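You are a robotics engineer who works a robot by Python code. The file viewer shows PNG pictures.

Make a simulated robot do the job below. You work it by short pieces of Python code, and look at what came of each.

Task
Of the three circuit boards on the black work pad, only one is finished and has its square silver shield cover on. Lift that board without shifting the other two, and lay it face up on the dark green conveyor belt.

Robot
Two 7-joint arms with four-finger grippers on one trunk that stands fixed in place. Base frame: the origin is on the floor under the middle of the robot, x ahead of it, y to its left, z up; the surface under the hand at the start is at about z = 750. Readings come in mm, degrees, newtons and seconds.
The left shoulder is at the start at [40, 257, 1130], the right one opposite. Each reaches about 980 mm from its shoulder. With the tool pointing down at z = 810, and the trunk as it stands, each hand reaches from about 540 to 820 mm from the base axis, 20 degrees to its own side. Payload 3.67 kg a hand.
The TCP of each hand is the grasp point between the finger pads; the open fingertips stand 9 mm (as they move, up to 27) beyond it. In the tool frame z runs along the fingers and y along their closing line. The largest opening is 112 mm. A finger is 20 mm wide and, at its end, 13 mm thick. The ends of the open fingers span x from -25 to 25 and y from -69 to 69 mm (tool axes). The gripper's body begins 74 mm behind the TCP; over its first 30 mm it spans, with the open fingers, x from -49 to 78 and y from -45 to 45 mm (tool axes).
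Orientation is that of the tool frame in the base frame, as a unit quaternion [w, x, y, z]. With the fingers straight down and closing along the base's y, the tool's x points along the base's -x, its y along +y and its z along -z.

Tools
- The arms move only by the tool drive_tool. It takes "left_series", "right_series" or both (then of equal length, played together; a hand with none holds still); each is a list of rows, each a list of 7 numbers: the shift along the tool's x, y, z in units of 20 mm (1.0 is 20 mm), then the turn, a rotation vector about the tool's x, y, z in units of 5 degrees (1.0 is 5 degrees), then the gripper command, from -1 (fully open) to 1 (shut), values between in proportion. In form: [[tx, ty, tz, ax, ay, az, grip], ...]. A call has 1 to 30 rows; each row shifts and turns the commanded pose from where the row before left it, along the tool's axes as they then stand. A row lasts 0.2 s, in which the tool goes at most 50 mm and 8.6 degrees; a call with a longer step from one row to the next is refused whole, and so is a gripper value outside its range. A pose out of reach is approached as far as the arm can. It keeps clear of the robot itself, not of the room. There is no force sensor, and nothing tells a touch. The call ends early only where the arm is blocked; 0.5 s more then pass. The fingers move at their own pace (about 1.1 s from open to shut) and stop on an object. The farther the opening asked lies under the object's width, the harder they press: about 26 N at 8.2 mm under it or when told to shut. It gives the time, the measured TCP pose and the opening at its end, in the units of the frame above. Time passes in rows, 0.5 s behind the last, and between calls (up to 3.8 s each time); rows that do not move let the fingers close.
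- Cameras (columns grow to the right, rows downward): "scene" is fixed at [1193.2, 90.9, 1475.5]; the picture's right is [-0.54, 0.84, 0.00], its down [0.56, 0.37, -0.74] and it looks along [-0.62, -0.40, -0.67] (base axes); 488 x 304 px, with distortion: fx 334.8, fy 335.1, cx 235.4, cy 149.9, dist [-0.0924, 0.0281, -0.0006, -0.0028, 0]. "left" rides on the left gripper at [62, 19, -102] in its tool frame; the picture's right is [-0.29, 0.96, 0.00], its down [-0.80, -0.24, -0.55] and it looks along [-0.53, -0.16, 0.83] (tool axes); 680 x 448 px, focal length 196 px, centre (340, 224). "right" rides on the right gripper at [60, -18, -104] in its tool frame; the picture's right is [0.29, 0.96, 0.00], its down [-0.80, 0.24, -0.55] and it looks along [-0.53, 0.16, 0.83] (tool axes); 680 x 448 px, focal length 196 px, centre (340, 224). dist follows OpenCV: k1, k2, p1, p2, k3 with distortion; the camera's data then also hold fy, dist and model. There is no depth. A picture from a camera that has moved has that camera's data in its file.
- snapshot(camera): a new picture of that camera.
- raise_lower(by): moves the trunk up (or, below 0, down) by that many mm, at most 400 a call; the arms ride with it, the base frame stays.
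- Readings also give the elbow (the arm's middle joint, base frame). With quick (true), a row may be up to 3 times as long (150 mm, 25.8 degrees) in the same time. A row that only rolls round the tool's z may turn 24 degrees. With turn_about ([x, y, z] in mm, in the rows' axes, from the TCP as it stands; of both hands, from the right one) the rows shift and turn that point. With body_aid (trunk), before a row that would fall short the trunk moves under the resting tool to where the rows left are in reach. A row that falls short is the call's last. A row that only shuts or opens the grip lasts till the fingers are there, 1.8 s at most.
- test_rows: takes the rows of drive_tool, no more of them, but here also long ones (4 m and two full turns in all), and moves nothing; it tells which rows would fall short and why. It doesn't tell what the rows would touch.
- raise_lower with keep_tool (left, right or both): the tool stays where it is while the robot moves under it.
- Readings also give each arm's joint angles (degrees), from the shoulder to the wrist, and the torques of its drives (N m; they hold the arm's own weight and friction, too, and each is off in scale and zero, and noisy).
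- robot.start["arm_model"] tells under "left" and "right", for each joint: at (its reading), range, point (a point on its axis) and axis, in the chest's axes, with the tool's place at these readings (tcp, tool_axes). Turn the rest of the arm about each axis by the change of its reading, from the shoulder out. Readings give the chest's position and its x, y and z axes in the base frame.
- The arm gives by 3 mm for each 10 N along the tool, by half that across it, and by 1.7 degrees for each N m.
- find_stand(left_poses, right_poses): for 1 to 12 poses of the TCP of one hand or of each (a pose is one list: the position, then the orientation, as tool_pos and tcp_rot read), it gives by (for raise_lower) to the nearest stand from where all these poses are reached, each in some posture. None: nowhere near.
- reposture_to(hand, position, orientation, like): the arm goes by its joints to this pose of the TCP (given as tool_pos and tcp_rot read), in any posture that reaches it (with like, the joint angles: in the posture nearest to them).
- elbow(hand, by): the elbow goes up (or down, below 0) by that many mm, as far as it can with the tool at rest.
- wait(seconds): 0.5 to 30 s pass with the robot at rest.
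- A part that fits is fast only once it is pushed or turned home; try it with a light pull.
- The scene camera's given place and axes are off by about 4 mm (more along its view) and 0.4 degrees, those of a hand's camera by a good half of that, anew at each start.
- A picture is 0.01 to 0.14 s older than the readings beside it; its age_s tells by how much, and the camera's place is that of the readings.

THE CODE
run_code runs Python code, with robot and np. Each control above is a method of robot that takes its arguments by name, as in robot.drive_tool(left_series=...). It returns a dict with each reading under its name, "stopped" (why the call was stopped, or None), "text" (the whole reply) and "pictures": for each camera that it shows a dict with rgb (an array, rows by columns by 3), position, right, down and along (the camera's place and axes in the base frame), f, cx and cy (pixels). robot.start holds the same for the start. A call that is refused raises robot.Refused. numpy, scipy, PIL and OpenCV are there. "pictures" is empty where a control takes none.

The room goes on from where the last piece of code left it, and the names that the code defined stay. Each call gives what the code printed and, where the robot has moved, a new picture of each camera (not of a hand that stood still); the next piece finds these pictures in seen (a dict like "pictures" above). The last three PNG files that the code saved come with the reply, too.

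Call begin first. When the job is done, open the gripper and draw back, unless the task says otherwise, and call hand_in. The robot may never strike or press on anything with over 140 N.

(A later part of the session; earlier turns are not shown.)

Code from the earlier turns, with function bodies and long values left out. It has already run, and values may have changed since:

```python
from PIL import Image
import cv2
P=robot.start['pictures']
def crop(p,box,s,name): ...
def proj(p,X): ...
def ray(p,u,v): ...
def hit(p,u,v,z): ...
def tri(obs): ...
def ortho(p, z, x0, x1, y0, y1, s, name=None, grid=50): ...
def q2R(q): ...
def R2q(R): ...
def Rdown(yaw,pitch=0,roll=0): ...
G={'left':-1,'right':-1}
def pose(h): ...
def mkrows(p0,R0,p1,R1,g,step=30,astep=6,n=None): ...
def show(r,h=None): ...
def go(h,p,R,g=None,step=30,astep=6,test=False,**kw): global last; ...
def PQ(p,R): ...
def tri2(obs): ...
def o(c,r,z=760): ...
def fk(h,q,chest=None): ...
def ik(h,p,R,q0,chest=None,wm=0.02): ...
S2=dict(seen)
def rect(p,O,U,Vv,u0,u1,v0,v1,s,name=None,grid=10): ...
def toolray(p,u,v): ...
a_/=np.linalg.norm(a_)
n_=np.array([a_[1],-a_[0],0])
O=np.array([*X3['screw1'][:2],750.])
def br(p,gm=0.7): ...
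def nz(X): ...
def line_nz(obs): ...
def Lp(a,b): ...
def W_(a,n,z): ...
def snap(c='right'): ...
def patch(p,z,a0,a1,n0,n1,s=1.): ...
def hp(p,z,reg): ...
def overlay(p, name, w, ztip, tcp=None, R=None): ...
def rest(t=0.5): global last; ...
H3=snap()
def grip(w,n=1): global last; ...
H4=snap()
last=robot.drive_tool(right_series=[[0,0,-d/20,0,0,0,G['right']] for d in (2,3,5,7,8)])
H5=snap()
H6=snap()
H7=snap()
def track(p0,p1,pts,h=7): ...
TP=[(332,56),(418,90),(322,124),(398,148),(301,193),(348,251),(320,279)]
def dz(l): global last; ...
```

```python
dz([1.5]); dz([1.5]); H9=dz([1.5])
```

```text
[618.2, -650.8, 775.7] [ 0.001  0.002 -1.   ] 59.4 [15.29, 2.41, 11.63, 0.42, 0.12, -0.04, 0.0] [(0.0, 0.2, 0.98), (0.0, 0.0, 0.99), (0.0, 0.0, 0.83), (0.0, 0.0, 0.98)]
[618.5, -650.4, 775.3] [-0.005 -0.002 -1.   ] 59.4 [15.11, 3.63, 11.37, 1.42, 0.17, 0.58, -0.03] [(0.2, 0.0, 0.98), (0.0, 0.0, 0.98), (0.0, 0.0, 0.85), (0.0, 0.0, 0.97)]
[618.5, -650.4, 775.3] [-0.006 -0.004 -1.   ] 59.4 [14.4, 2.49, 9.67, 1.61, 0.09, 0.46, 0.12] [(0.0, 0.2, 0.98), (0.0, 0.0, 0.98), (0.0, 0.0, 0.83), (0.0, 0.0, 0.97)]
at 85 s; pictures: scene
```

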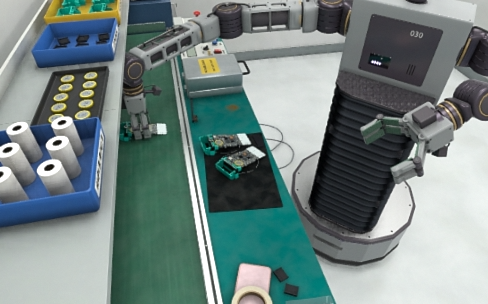

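```python
dz([-1.5])
grip(63); grip(70); grip(84); rest()
H10=snap(); print(track(H4,H10,TP))
last=robot.drive_tool(right_series=[[0,0,-d/20,0,0,0,G['right']] for d in (3,6,10,12,10)]); rest(); show(last,'right')
```

```text
[618.5, -650.4, 775.4] [-0.003 -0.003 -1.   ] 59.4 [14.86, 4.23, 11.29, 0.94, -0.07, 0.11, 0.02] [(0.0, 0.2, 0.98), (0.0, 0.0, 0.98), (0.0, 0.0, 0.85), (0.0, 0.0, 0.97)]
asked 63 got 63.2 [619.4, -651.4, 774.9] None
asked 70 got 70.0 [619.8, -651.0, 774.6] None
asked 84 got 83.6 [618.5, -650.9, 773.0] None
[(1.6, -1.4, 0.98), (3.0, -0.6, 0.98), (1.4, 0.2, 0.96), (2.2, 0.2, 0.91), (1.0, 1.0, 0.88), (1.4, 1.2, 0.68), (1.2, 1.6, 0.95)]
right [619.0, -650.3, 815.4] yaw -44.8 z [ 0.004 -0.002 -1.   ] w 83.6 J [83.6, 63.8, -81.5, 55.6, 86.0, -90.2, 36.4] elb [222.8, -556.7, 1039.5]
stopped None clock 89.9
at 90 s; pictures: scene, right
```

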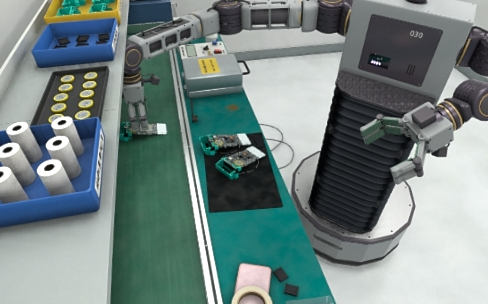

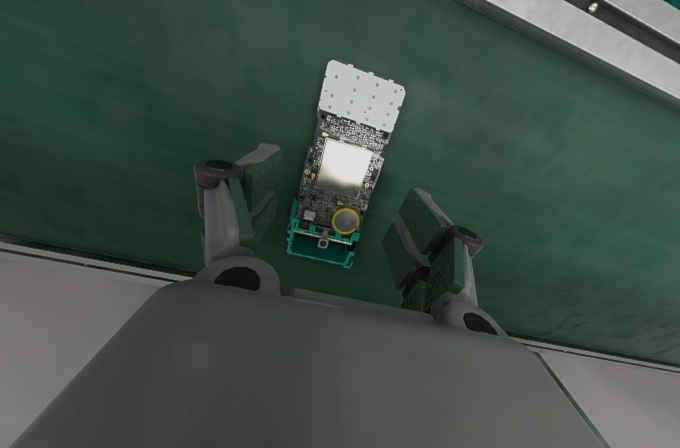

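```python
grip(112)
r=go('right',W_(-480,0,817),Rdown(-45),step=20); rest()
r=go('right',[516.9,-479.7,1000],Rdown(-38),step=25); rest(2); show(last)
E=snap(); ES=snap('scene')
W=Image.new('RGB',(1500,1000))
W.paste(ortho(S2['right'],770,400,800,-760,-160,1.25,None,50),(0,0)); W.paste(ortho(E,770,400,800,-760,-160,1.25,None,50),(750,0))
for i,p in enumerate((P['scene'],ES)): W.paste(Image.fromarray(p['rgb']).crop((110,100,297,225)).resize((748,500),Image.BICUBIC),(750*i,500))
W.save('a.png')
print(track(P['scene'],ES,[(208,145),(243,139),(228,168),(255,152),(196,118)]))
rect(E,O,a_,-n_,-600,-360,-340,40,3,'b.png',20)
```

```text
asked 112 got 112.0 [620.3, -650.0, 815.9] None
right [514.1, -546.5, 815.6] yaw -45.3 z [ 0.002 -0.005 -1.   ] w 112.0 J [82.0, 83.1, -83.1, 96.0, 88.5, -88.8, 58.2] elb [113.5, -603.4, 1049.9]
stopped None clock 92.6
right [514.6, -479.4, 999.7] yaw -38.3 z [-0.006 -0.004 -1.   ] w 112.0 J [96.1, 75.6, -74.5, 97.0, 94.2, -111.2, 60.5] elb [155.6, -587.9, 1079.1]
stopped None clock 95.2
left [600.1, 78.0, 1000.7] yaw -44.4 z [ 0.614 -0.611 -0.499] w 112.2 J [78.5, 58.8, -69.4, 121.5, -110.4, 45.1, -156.2] elb [245.0, 541.1, 1030.9]
right [516.1, -478.4, 1000.1] yaw -38.3 z [-0.007 -0.002 -1.   ] w 112.0 J [96.1, 75.5, -74.4, 97.0, 94.2, -111.3, 60.6] elb [153.7, -585.3, 1077.9]
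stopped None clock 97.2
[(0.0, 0.0, 0.99), (0.0, 0.0, 1.0), (0.0, 0.0, 0.99), (0.0, 0.0, 1.0), (0.0, 0.0, 0.97)]
at 97 s; pictures: scene, right, a.png, b.png
```

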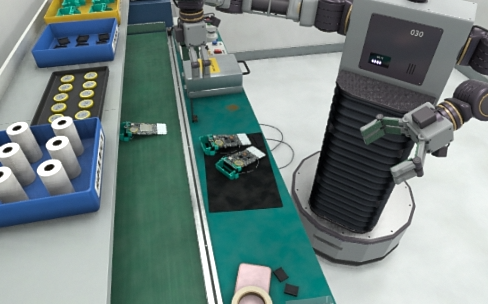

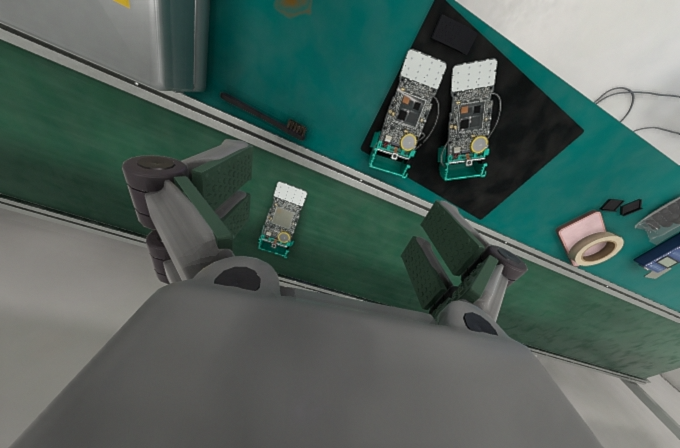

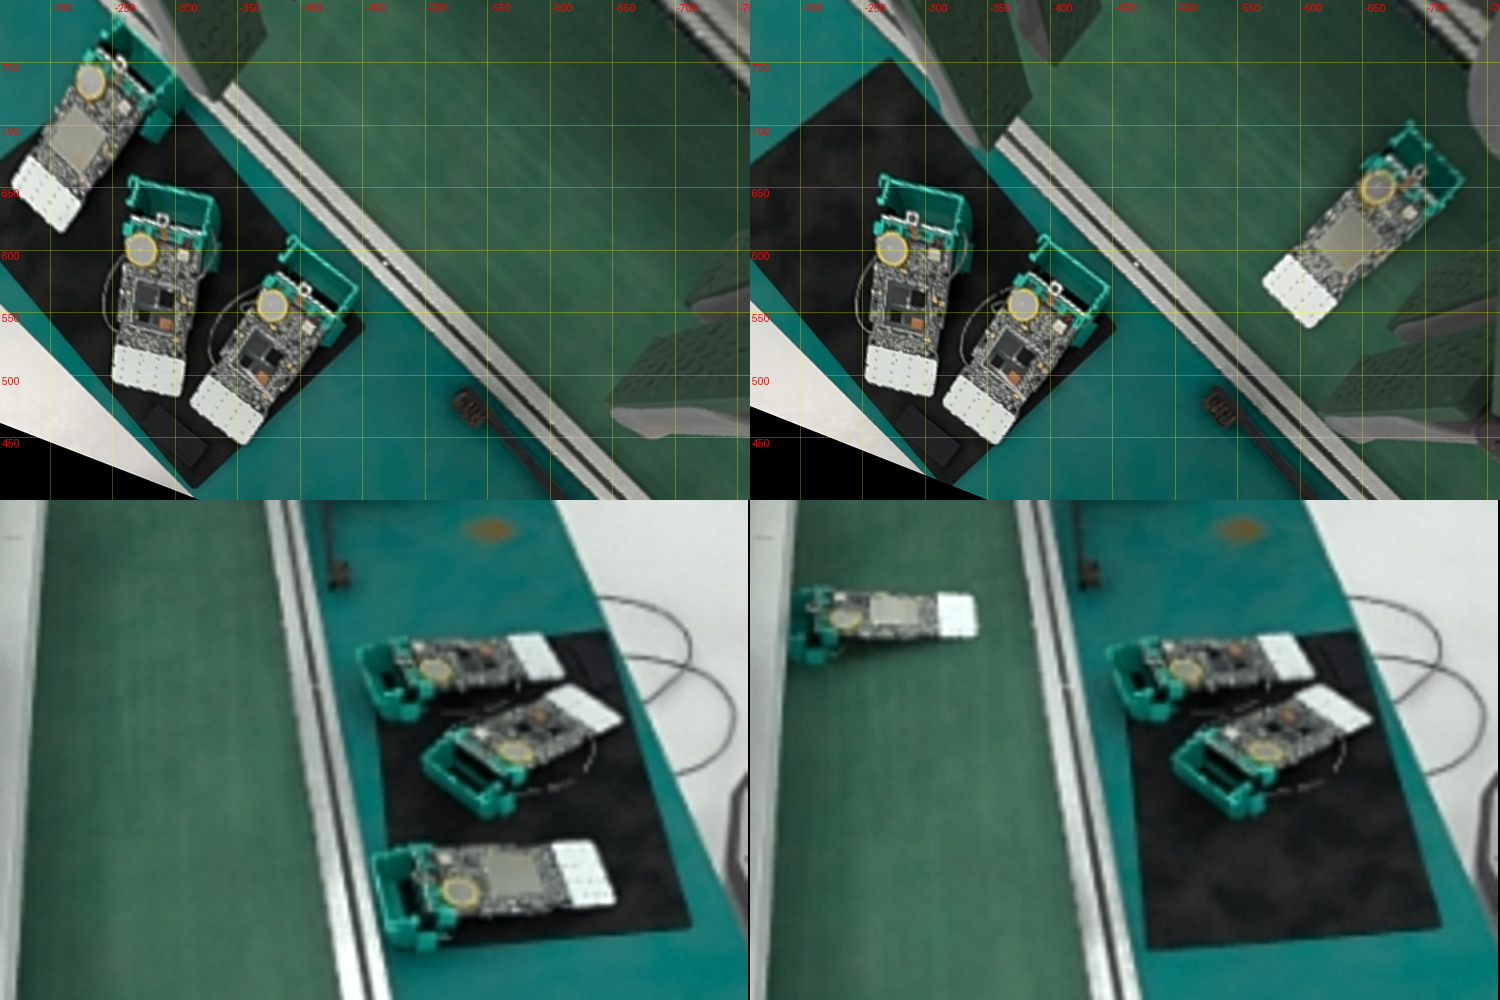

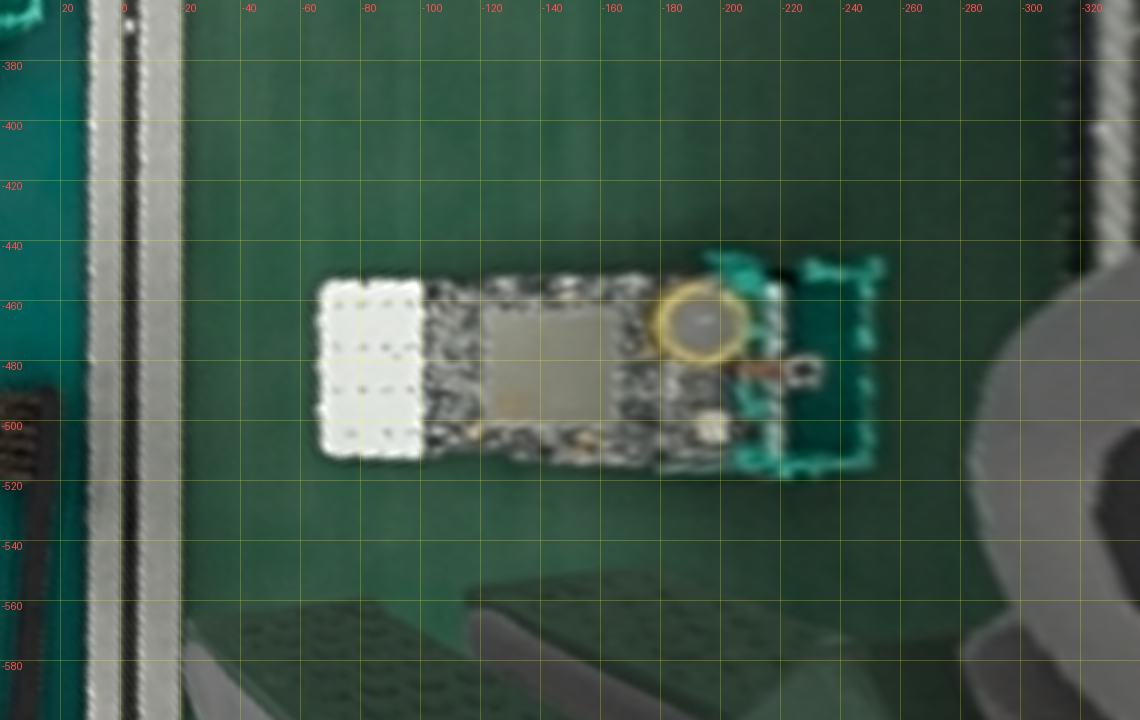

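Request:
hand_in()

```text
Handed in.
```

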